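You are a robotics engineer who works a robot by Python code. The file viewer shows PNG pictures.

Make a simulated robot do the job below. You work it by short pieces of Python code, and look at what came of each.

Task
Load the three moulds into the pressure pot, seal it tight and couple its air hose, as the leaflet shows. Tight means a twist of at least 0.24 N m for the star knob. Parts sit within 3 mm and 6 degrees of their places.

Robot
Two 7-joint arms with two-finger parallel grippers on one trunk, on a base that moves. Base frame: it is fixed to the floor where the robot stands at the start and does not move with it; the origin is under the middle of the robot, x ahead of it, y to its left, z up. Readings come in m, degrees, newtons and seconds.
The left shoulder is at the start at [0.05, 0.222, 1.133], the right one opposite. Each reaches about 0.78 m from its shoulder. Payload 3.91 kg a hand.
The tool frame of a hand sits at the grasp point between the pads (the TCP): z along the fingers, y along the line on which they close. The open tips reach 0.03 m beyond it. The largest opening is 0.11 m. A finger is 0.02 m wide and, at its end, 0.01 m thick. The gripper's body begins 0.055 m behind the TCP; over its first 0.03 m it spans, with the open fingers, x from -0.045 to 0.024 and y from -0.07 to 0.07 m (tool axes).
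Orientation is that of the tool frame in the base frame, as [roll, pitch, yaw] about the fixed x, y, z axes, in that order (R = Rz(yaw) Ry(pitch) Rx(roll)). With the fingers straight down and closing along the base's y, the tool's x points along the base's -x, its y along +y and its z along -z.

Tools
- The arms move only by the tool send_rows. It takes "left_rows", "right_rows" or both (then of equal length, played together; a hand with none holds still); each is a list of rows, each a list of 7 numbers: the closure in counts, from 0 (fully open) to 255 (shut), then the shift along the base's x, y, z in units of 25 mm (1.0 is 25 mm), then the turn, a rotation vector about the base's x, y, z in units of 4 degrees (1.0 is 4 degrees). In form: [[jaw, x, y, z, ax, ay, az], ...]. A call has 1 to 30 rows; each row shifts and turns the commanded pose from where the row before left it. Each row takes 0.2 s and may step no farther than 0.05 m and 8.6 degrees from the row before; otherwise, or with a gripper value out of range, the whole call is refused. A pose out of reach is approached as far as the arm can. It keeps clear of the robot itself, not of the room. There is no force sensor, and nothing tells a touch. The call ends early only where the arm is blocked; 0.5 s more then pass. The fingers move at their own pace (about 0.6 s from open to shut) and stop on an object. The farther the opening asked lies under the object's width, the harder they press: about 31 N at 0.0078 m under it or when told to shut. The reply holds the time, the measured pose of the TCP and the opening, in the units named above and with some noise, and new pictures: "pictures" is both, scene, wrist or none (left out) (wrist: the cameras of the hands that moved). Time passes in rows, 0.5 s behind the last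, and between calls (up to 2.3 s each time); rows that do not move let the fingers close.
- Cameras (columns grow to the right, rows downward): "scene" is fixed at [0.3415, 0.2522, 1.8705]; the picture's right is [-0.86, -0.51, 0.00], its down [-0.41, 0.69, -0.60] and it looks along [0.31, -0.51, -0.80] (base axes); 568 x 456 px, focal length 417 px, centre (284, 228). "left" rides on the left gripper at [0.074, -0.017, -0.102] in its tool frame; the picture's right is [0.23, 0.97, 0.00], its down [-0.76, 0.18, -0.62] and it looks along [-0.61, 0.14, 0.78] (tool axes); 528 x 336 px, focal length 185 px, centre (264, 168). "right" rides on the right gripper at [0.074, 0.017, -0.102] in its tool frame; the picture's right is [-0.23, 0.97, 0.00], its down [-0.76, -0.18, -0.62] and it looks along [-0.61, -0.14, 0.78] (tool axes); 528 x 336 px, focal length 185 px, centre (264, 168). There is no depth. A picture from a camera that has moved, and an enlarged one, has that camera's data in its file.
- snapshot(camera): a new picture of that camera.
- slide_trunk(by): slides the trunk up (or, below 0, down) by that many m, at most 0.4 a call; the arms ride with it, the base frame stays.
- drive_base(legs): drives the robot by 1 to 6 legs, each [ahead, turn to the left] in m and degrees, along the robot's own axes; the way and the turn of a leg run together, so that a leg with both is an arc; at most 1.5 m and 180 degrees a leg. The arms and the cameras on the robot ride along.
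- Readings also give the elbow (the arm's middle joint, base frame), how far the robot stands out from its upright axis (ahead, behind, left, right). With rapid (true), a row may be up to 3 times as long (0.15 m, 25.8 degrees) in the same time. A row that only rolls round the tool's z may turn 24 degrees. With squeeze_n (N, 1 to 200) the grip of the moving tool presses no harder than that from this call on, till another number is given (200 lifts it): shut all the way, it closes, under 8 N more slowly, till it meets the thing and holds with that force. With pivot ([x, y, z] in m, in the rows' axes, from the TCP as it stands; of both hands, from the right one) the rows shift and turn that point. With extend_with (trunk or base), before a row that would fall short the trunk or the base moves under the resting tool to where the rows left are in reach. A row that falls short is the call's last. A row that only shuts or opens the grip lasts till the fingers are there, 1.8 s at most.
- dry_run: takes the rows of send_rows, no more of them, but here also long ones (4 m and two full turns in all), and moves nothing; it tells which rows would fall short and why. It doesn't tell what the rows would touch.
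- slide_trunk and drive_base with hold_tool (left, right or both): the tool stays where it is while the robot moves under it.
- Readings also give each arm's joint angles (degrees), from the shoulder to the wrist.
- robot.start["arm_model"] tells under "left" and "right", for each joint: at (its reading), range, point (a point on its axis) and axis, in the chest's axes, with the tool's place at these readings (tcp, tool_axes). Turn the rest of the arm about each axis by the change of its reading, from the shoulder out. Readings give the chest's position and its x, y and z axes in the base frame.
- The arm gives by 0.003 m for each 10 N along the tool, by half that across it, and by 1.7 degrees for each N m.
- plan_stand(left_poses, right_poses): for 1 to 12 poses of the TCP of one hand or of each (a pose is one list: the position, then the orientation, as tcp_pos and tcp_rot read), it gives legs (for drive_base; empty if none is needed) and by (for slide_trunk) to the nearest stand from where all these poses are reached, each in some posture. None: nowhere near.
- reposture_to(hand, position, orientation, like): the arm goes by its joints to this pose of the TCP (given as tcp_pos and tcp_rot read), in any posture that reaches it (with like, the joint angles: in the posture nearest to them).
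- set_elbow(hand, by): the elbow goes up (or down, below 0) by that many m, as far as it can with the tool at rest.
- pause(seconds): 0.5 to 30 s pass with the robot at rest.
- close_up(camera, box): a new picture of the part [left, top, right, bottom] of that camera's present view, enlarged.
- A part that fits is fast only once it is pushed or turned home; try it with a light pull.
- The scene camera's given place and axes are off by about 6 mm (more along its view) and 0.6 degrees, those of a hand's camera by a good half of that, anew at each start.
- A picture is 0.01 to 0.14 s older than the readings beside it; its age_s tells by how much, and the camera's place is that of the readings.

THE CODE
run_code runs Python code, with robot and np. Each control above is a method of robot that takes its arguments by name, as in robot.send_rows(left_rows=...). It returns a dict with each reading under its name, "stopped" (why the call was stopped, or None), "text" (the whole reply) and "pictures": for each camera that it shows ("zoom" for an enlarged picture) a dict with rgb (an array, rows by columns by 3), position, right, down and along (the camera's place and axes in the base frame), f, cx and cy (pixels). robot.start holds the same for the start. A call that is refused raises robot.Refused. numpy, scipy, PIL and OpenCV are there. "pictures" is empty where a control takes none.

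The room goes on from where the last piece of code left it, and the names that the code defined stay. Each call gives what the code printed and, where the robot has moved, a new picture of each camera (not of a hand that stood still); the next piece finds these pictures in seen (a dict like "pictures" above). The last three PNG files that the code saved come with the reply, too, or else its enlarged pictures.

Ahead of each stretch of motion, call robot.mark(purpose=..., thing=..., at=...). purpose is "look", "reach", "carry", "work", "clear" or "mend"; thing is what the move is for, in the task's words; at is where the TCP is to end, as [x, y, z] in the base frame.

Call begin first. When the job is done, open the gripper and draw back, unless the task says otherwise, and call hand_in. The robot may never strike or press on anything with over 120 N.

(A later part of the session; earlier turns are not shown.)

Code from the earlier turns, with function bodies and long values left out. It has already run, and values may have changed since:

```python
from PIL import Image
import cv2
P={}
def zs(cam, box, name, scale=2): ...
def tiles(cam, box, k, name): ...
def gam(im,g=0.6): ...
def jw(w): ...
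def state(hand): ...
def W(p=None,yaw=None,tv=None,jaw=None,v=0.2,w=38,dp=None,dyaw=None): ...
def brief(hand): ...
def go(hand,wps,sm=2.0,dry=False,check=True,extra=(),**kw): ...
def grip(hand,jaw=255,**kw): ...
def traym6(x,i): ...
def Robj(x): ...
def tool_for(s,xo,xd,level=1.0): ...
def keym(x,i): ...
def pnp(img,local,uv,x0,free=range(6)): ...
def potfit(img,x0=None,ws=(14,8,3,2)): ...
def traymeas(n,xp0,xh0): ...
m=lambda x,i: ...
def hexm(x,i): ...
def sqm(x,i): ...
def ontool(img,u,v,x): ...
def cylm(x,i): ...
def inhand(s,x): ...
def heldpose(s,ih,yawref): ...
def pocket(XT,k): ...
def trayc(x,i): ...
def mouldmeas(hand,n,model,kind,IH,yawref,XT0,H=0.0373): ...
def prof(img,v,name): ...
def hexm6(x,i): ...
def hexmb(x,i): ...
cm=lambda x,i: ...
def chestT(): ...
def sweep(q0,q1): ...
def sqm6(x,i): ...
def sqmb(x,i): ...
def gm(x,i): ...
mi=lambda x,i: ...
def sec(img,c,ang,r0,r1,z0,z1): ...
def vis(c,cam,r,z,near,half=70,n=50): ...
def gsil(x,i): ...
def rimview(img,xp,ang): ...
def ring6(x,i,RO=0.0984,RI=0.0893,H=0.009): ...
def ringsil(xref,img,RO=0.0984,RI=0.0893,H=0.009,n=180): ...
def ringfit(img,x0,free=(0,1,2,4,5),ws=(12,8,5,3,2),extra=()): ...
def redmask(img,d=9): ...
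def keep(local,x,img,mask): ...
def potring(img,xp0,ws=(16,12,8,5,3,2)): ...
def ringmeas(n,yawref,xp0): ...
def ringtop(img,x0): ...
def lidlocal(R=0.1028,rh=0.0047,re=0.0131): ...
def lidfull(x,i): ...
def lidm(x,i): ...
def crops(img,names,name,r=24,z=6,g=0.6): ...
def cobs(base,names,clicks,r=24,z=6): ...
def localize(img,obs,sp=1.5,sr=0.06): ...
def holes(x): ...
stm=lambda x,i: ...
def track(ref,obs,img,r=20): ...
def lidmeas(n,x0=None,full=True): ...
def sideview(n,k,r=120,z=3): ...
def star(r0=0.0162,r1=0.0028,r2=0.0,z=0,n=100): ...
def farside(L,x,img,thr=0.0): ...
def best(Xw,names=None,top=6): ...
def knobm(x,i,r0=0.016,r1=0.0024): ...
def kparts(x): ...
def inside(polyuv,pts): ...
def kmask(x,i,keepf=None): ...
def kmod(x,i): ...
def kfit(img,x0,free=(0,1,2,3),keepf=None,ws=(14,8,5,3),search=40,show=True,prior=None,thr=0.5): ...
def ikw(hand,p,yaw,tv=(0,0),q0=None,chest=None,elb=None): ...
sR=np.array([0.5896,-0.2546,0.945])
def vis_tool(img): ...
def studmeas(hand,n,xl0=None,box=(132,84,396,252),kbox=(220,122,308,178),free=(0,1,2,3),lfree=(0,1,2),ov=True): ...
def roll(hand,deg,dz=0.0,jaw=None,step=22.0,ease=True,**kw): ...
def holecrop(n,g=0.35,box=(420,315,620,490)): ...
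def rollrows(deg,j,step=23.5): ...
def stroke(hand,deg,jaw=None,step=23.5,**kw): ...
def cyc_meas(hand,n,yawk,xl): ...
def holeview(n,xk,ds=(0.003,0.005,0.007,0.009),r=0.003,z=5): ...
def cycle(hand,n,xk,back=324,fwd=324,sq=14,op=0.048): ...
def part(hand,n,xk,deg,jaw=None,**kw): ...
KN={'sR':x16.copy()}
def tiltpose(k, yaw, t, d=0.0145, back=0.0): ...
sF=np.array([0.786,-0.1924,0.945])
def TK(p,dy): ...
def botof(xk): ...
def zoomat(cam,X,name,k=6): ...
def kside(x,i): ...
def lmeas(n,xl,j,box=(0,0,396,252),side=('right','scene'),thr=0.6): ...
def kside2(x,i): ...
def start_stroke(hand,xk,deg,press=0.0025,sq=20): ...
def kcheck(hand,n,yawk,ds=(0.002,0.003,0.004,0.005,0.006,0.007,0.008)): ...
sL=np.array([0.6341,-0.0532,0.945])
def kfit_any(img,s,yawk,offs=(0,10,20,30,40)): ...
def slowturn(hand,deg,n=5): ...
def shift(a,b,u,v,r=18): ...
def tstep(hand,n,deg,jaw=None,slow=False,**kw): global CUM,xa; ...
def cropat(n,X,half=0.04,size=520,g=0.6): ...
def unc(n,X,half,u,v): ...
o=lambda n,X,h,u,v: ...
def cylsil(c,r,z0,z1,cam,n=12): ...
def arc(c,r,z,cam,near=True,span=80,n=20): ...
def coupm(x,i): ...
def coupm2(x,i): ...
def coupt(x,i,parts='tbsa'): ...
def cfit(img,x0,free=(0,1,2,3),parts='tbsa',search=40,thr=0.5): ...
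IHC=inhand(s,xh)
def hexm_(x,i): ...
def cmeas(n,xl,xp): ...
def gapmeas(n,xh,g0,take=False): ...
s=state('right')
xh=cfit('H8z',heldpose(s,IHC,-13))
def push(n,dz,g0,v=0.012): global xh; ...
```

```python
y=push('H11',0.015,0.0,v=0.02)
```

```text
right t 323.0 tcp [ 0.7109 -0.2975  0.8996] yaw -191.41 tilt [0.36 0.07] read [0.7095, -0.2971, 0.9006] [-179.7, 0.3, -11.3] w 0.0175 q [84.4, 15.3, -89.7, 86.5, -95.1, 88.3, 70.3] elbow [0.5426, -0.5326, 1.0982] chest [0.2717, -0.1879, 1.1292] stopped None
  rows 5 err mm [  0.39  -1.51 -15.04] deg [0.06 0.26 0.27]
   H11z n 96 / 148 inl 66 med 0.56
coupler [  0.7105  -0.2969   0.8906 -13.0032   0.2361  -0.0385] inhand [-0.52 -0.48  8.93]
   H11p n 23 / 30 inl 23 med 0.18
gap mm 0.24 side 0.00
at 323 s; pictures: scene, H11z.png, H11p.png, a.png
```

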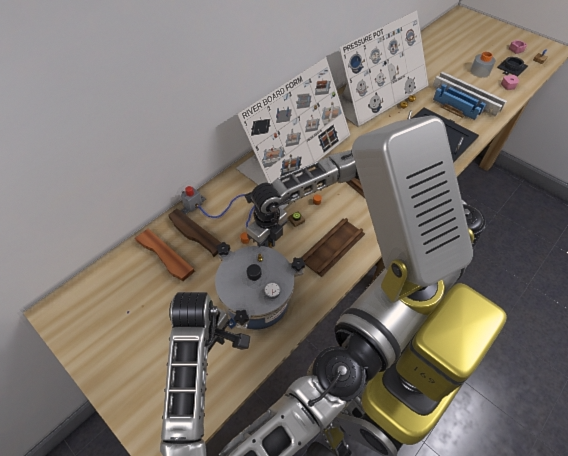

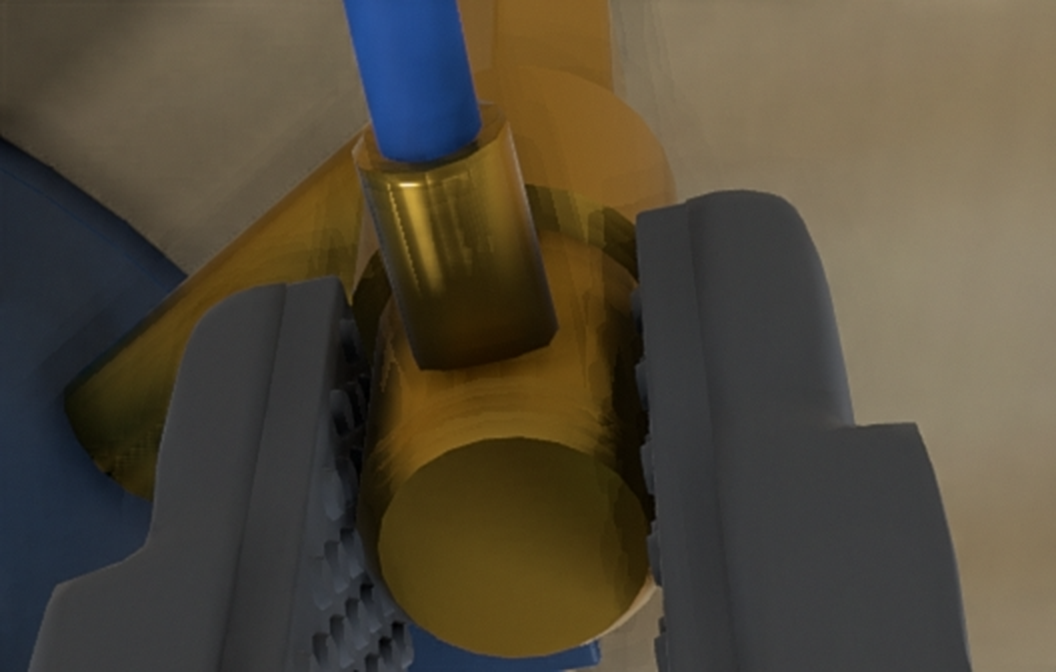

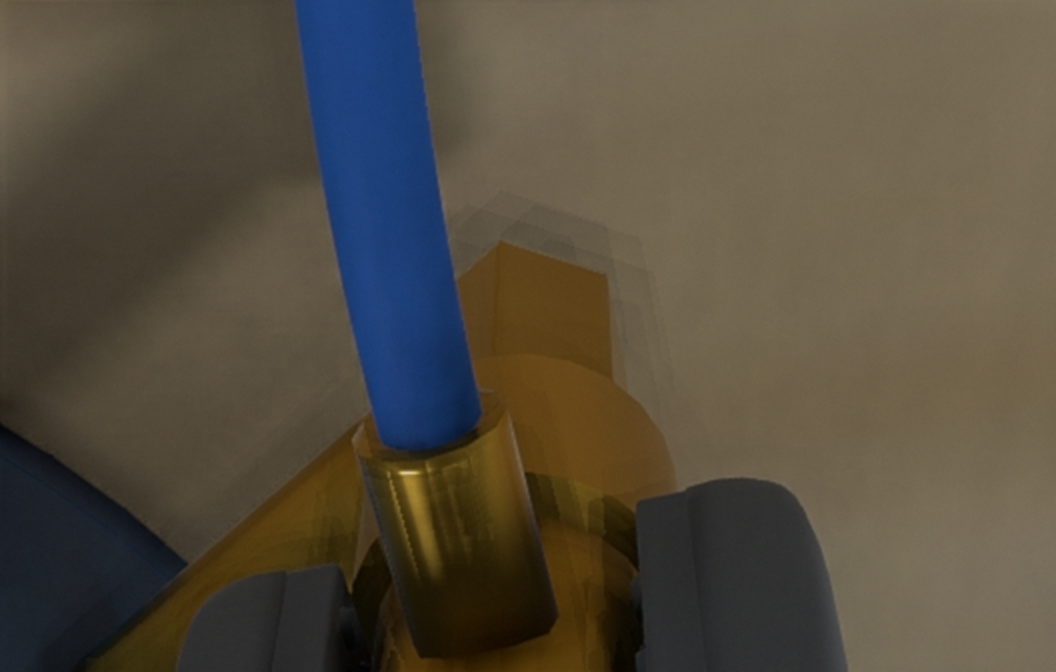

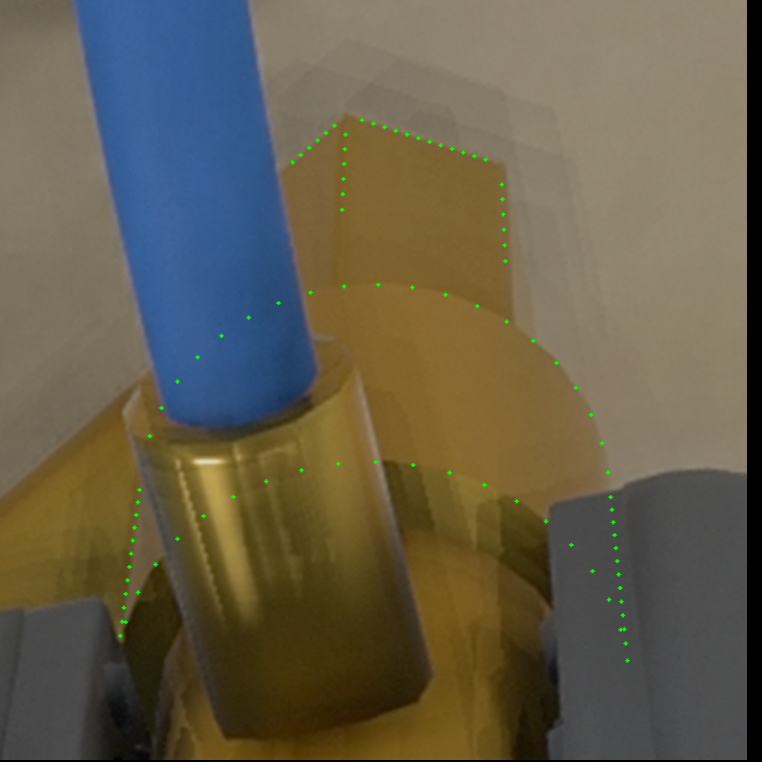

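```python
robot.mark(purpose='clear',thing='air hose coupler',at=[0.72,-0.385,1.03])
s0=state('right'); grip('right',jw(0.0245)); s1=state('right')
zs('right',[220,114,308,170],'H12z'); xh2=cfit('H12z',xh); print('hand sprang up mm',(s1[2]-s0[2])*1000,'by picture',(inhand(s1,xh2)[0]-inhand(s0,xh)[0])*1000)
y=gapmeas('H12p',xh2,0.0,take=True)
go('right',[W(dp=[0.0002,-0.0007,0.028],v=0.06),W([0.716,-0.325,0.975],-192,(0,0),jw(0.04),v=0.14),W([0.72,-0.385,1.03],-192,(0,0),jw(0.07),v=0.16)],sm=1.5)
tiles('right',[0,0,528,252],4,'Fin'); Image.fromarray(gam(P['Fin']['rgb'],0.7)).resize((1584,756),Image.LANCZOS).save('b.png')
tiles('scene',[142,171,426,399],4,'FinS'); Image.fromarray(gam(P['FinS']['rgb'],0.8)).save('c.png')
```

```text
right t 323.8 tcp [ 0.7094 -0.2978  0.9044] yaw -191.45 tilt [-0.23 -0.13] read [0.7093, -0.2972, 0.9046] [179.8, -0.2, -11.3] w 0.0247 q [84.9, 15.1, -89.6, 86.5, -95.1, 88.9, 70.7] elbow [0.5466, -0.5346, 1.1034] chest [0.2711, -0.186, 1.1288] stopped None
   H12z n 96 / 148 inl 67 med 0.59
hand sprang up mm 4.837714777332636 by picture [0.0114 0.0755 4.7242]
   H12p n 22 / 30 inl 22 med 0.17
gap mm -0.01 side -0.14
right t 326.0 tcp [ 0.7202 -0.3861  1.0298] yaw -192.07 tilt [ 0.3  -0.06] read [0.72, -0.3847, 1.0288] [-179.7, 0.1, -11.9] w 0.0697 q [96.1, 25.8, -81.5, 85.2, -85.2, 101.4, 60.1] elbow [0.5166, -0.5811, 1.1606] chest [0.2711, -0.1861, 1.1287] stopped None
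  rows 9 err mm [ 0.19 -1.1  -0.2 ] deg [-0.07  0.3  -0.06]
at 326 s; pictures: scene, right, a.png, b.png, c.png
```

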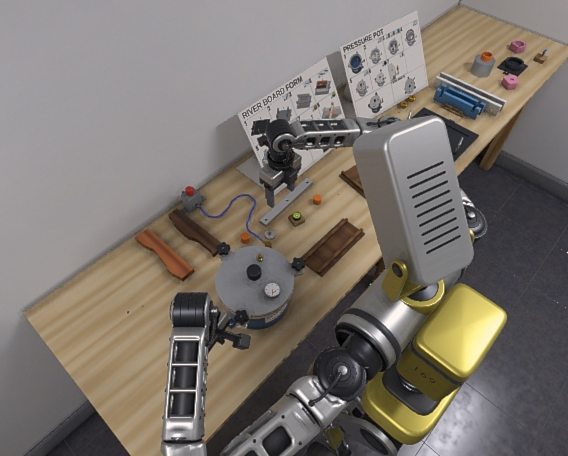

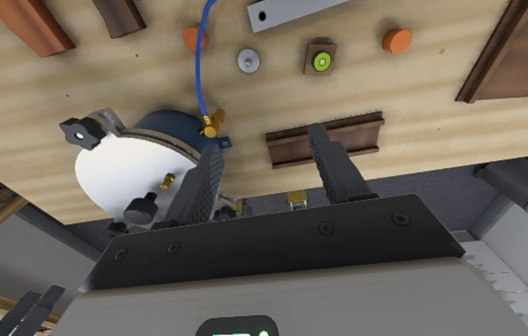

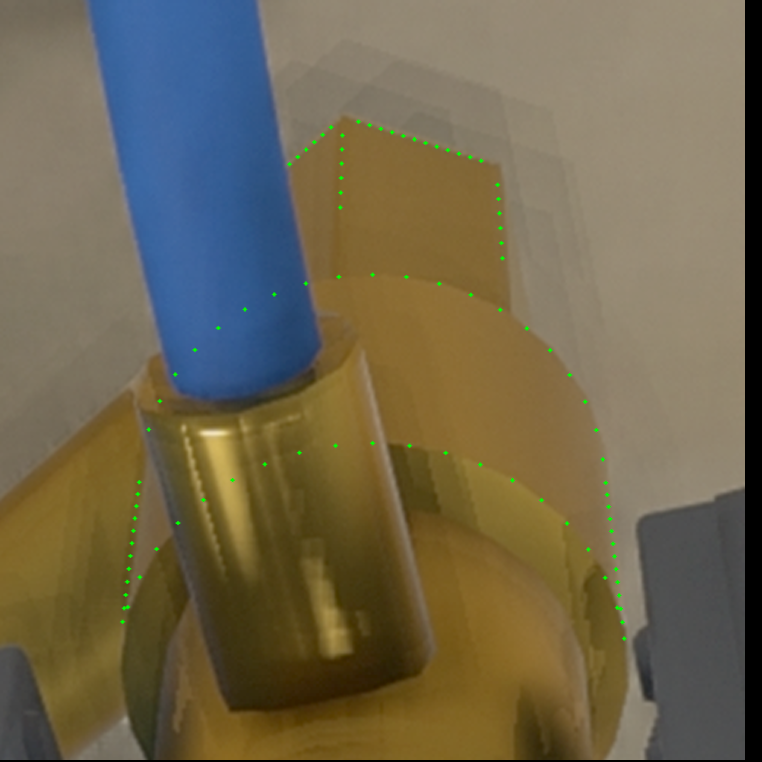

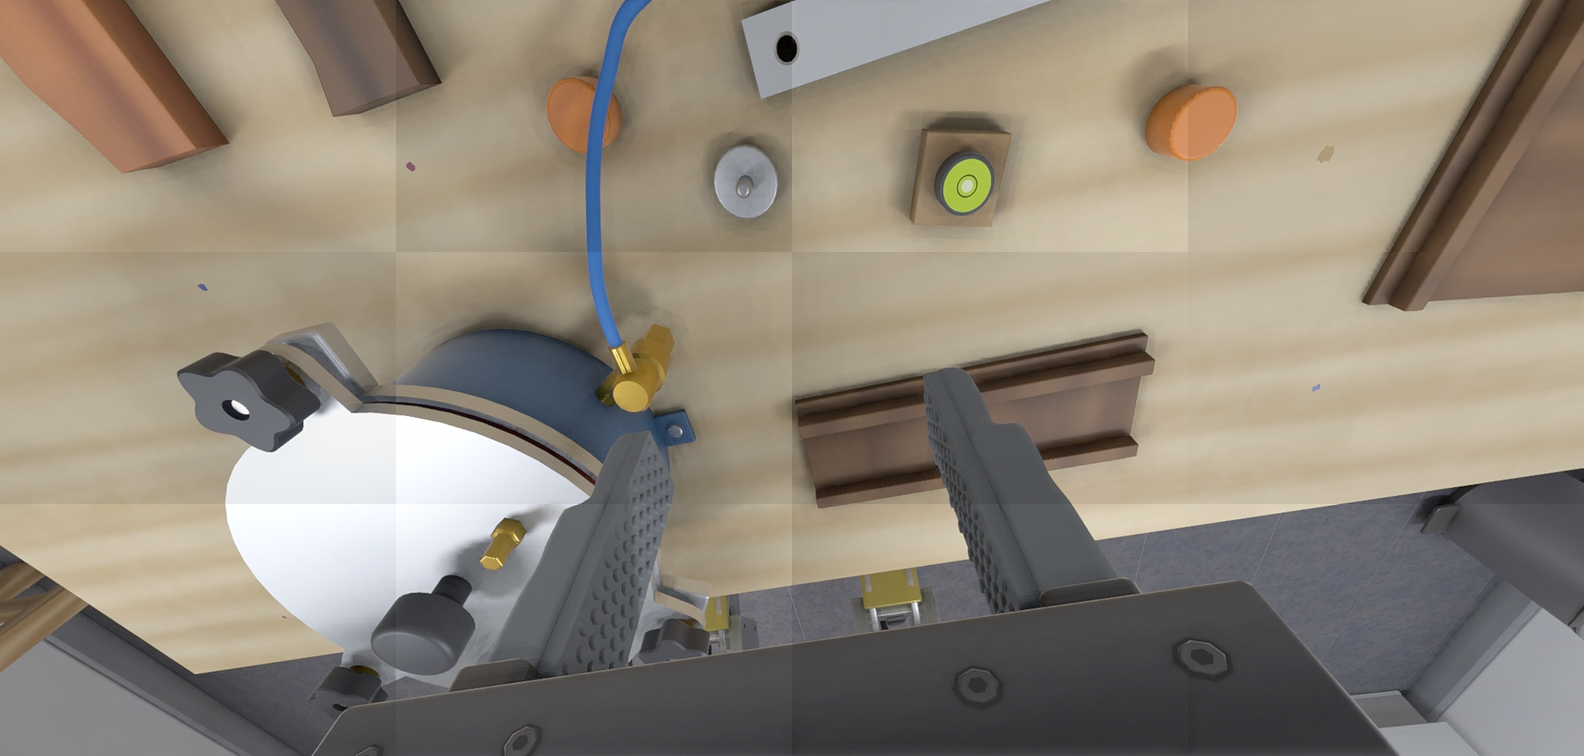

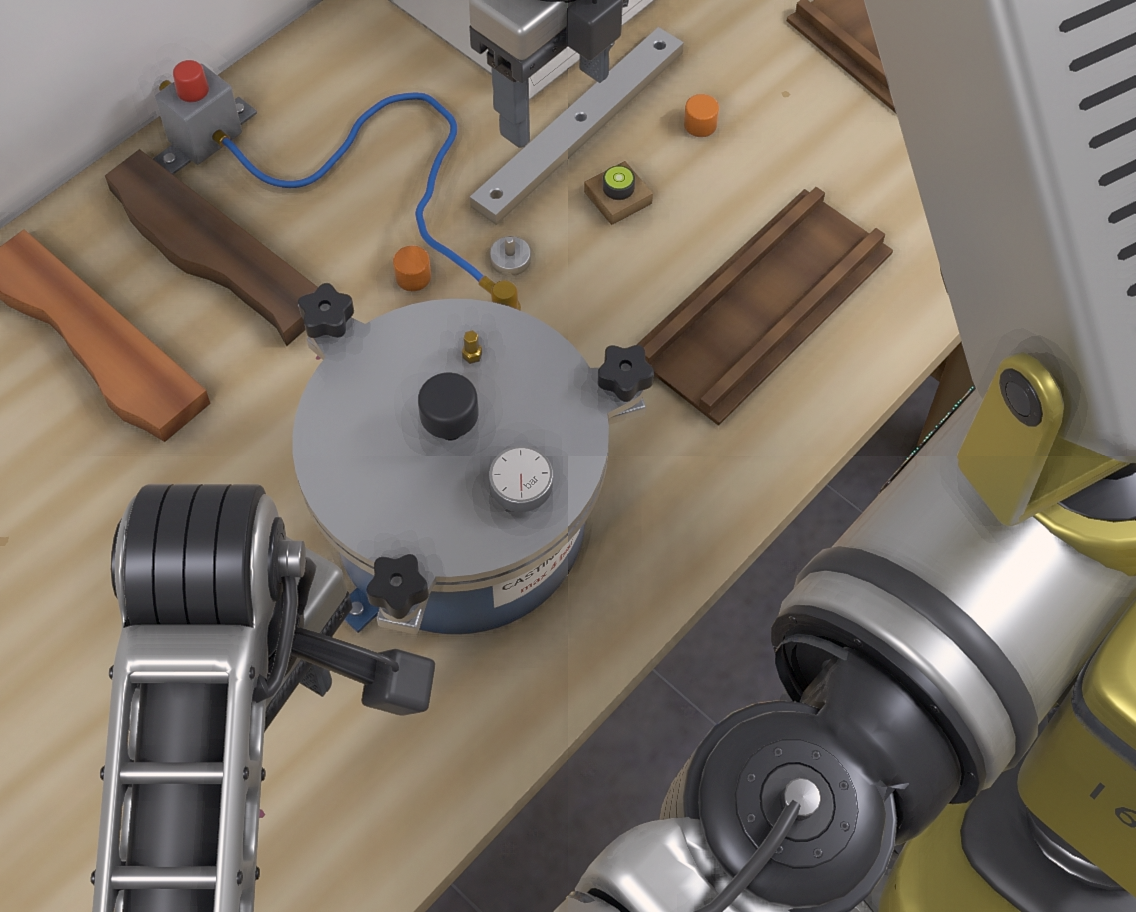

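```python
zoomat('right',[0.7104,-0.2964,0.875],'Fc'); xf_=cfit('Fc',np.r_[0.7104,-0.2964,0.891,-12.8,0,0],parts='tba'); print('coupler',xf_.round(4))
for k,p_ in (('sF',sF),('sL',sL),('sR',sR)):
    zoomat('scene',p_,'Fk'+k); x=kfit('Fk'+k,np.r_[p_[:2],0.9485,KN[k][3],0,0],free=(0,1,3),search=12,ws=(6,4,3,2)); print(k,x[:3].round(4),'turned since tightening %.1f'%(x[3]-KN[k][3]))
a=robot.start['pictures']['scene']['rgb']; b=robot.snapshot(camera='scene')['pictures']['scene']['rgb']
Image.fromarray(cv2.resize(np.hstack([a,b]),None,fx=1.6,fy=1.6,interpolation=cv2.INTER_CUBIC)).save('a.png')
Image.fromarray(gam(P['Fc']['rgb'],0.7)).save('b.png')
zs('scene',[335,5,435,125],'leafFin')
brief('left'); brief('right')
```

```text
Fc n 68 / 84 inl 56 med 0.31
coupler [  0.7104  -0.2974   0.8926 -15.0647   0.       0.    ]
   FksF n 144 / 174 inl 138 med 0.2
sF [ 0.7862 -0.1926  0.9485] turned since tightening 0.3
   FksL n 125 / 176 inl 119 med 0.23
sL [ 0.6345 -0.0536  0.9485] turned since tightening -0.0
   FksR n 145 / 174 inl 137 med 0.17
sR [ 0.5898 -0.2548  0.9485] turned since tightening -0.0
left t 326.0 tcp [0.6194 0.0748 1.0406] yaw 0.02 tilt [-0.27  0.11] read [0.6191, 0.0751, 1.0414] [-179.8, 0.0, -179.9] w 0.0599 q [97.9, 86.6, -74.1, 131.3, -73.2, 107.2, -120.5] elbow [0.4674, 0.3024, 1.1396] chest [0.2711, -0.1861, 1.1287] stopped None
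right t 326.0 tcp [ 0.7202 -0.3861  1.0298] yaw -192.07 tilt [ 0.3  -0.06] read [0.72, -0.3847, 1.0288] [-179.7, 0.1, -11.9] w 0.0697 q [96.1, 25.8, -81.5, 85.2, -85.2, 101.4, 60.1] elbow [0.5166, -0.5811, 1.1606] chest [0.2711, -0.1861, 1.1287] stopped None
at 326 s; pictures: a.png, b.png, leafFin.png
```

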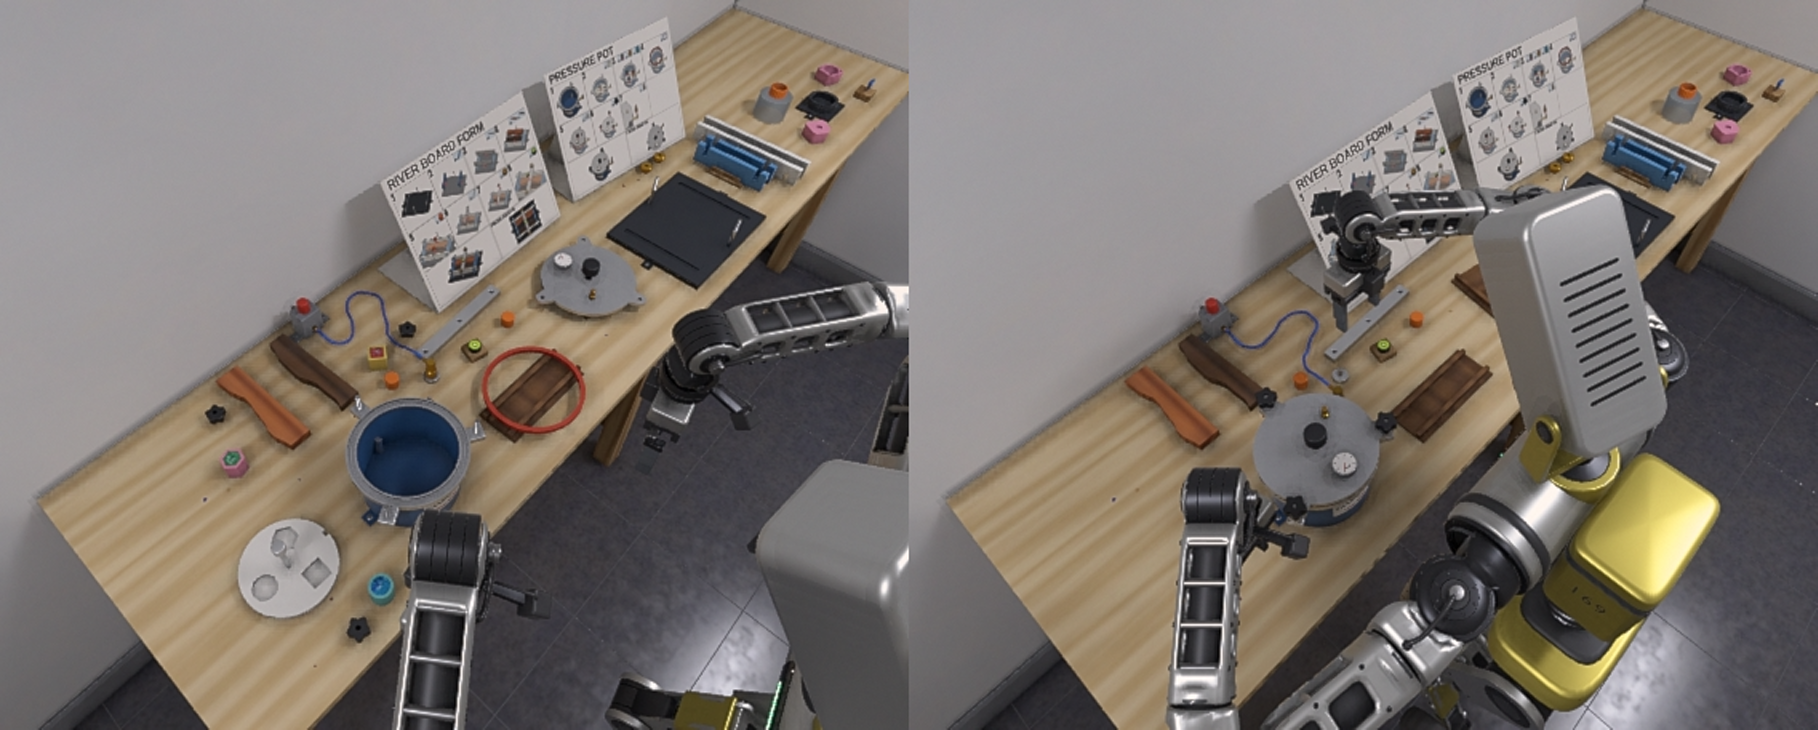

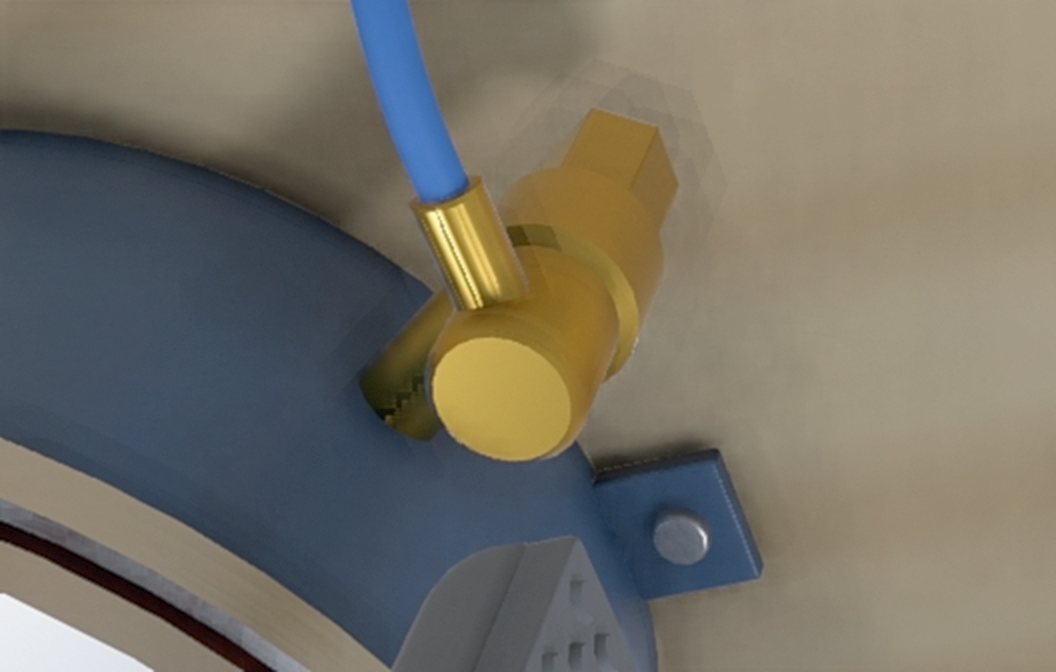

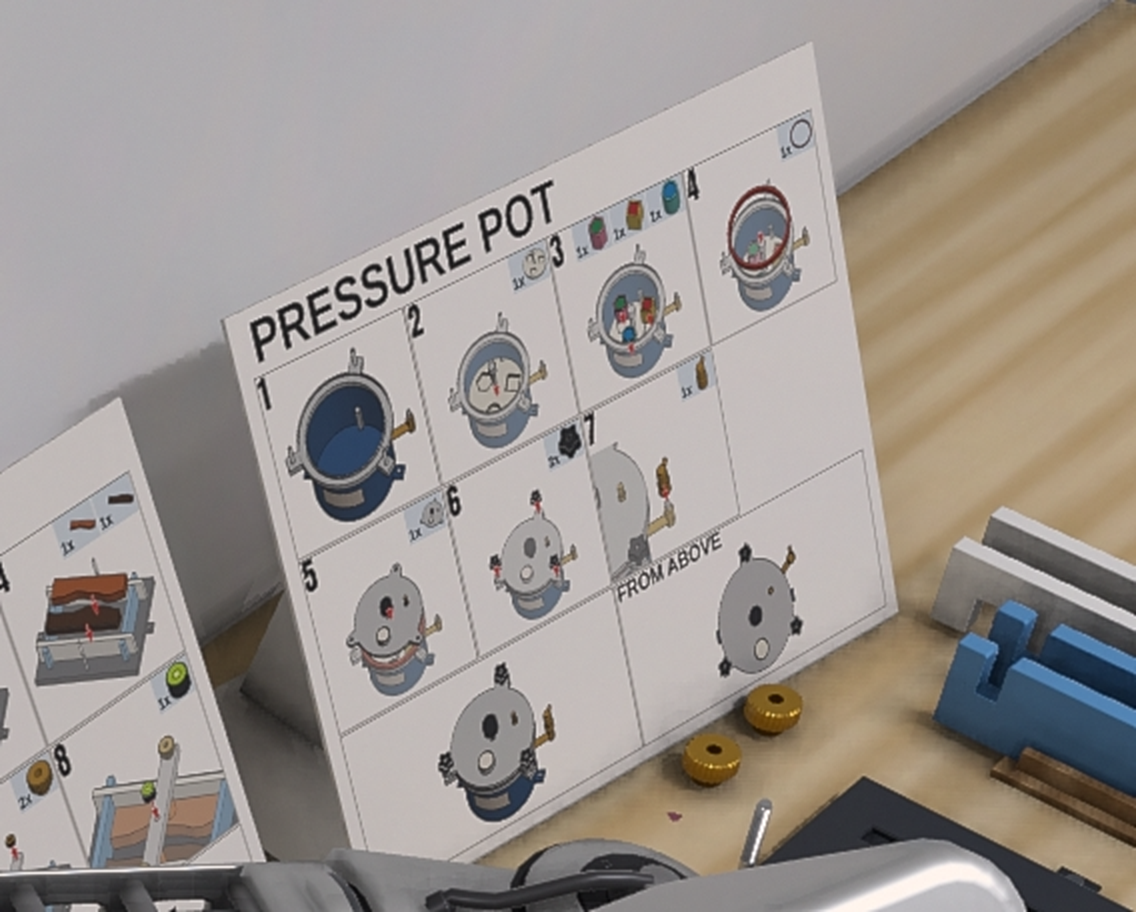

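Request:
hand_in()

```text
Handed in.
```

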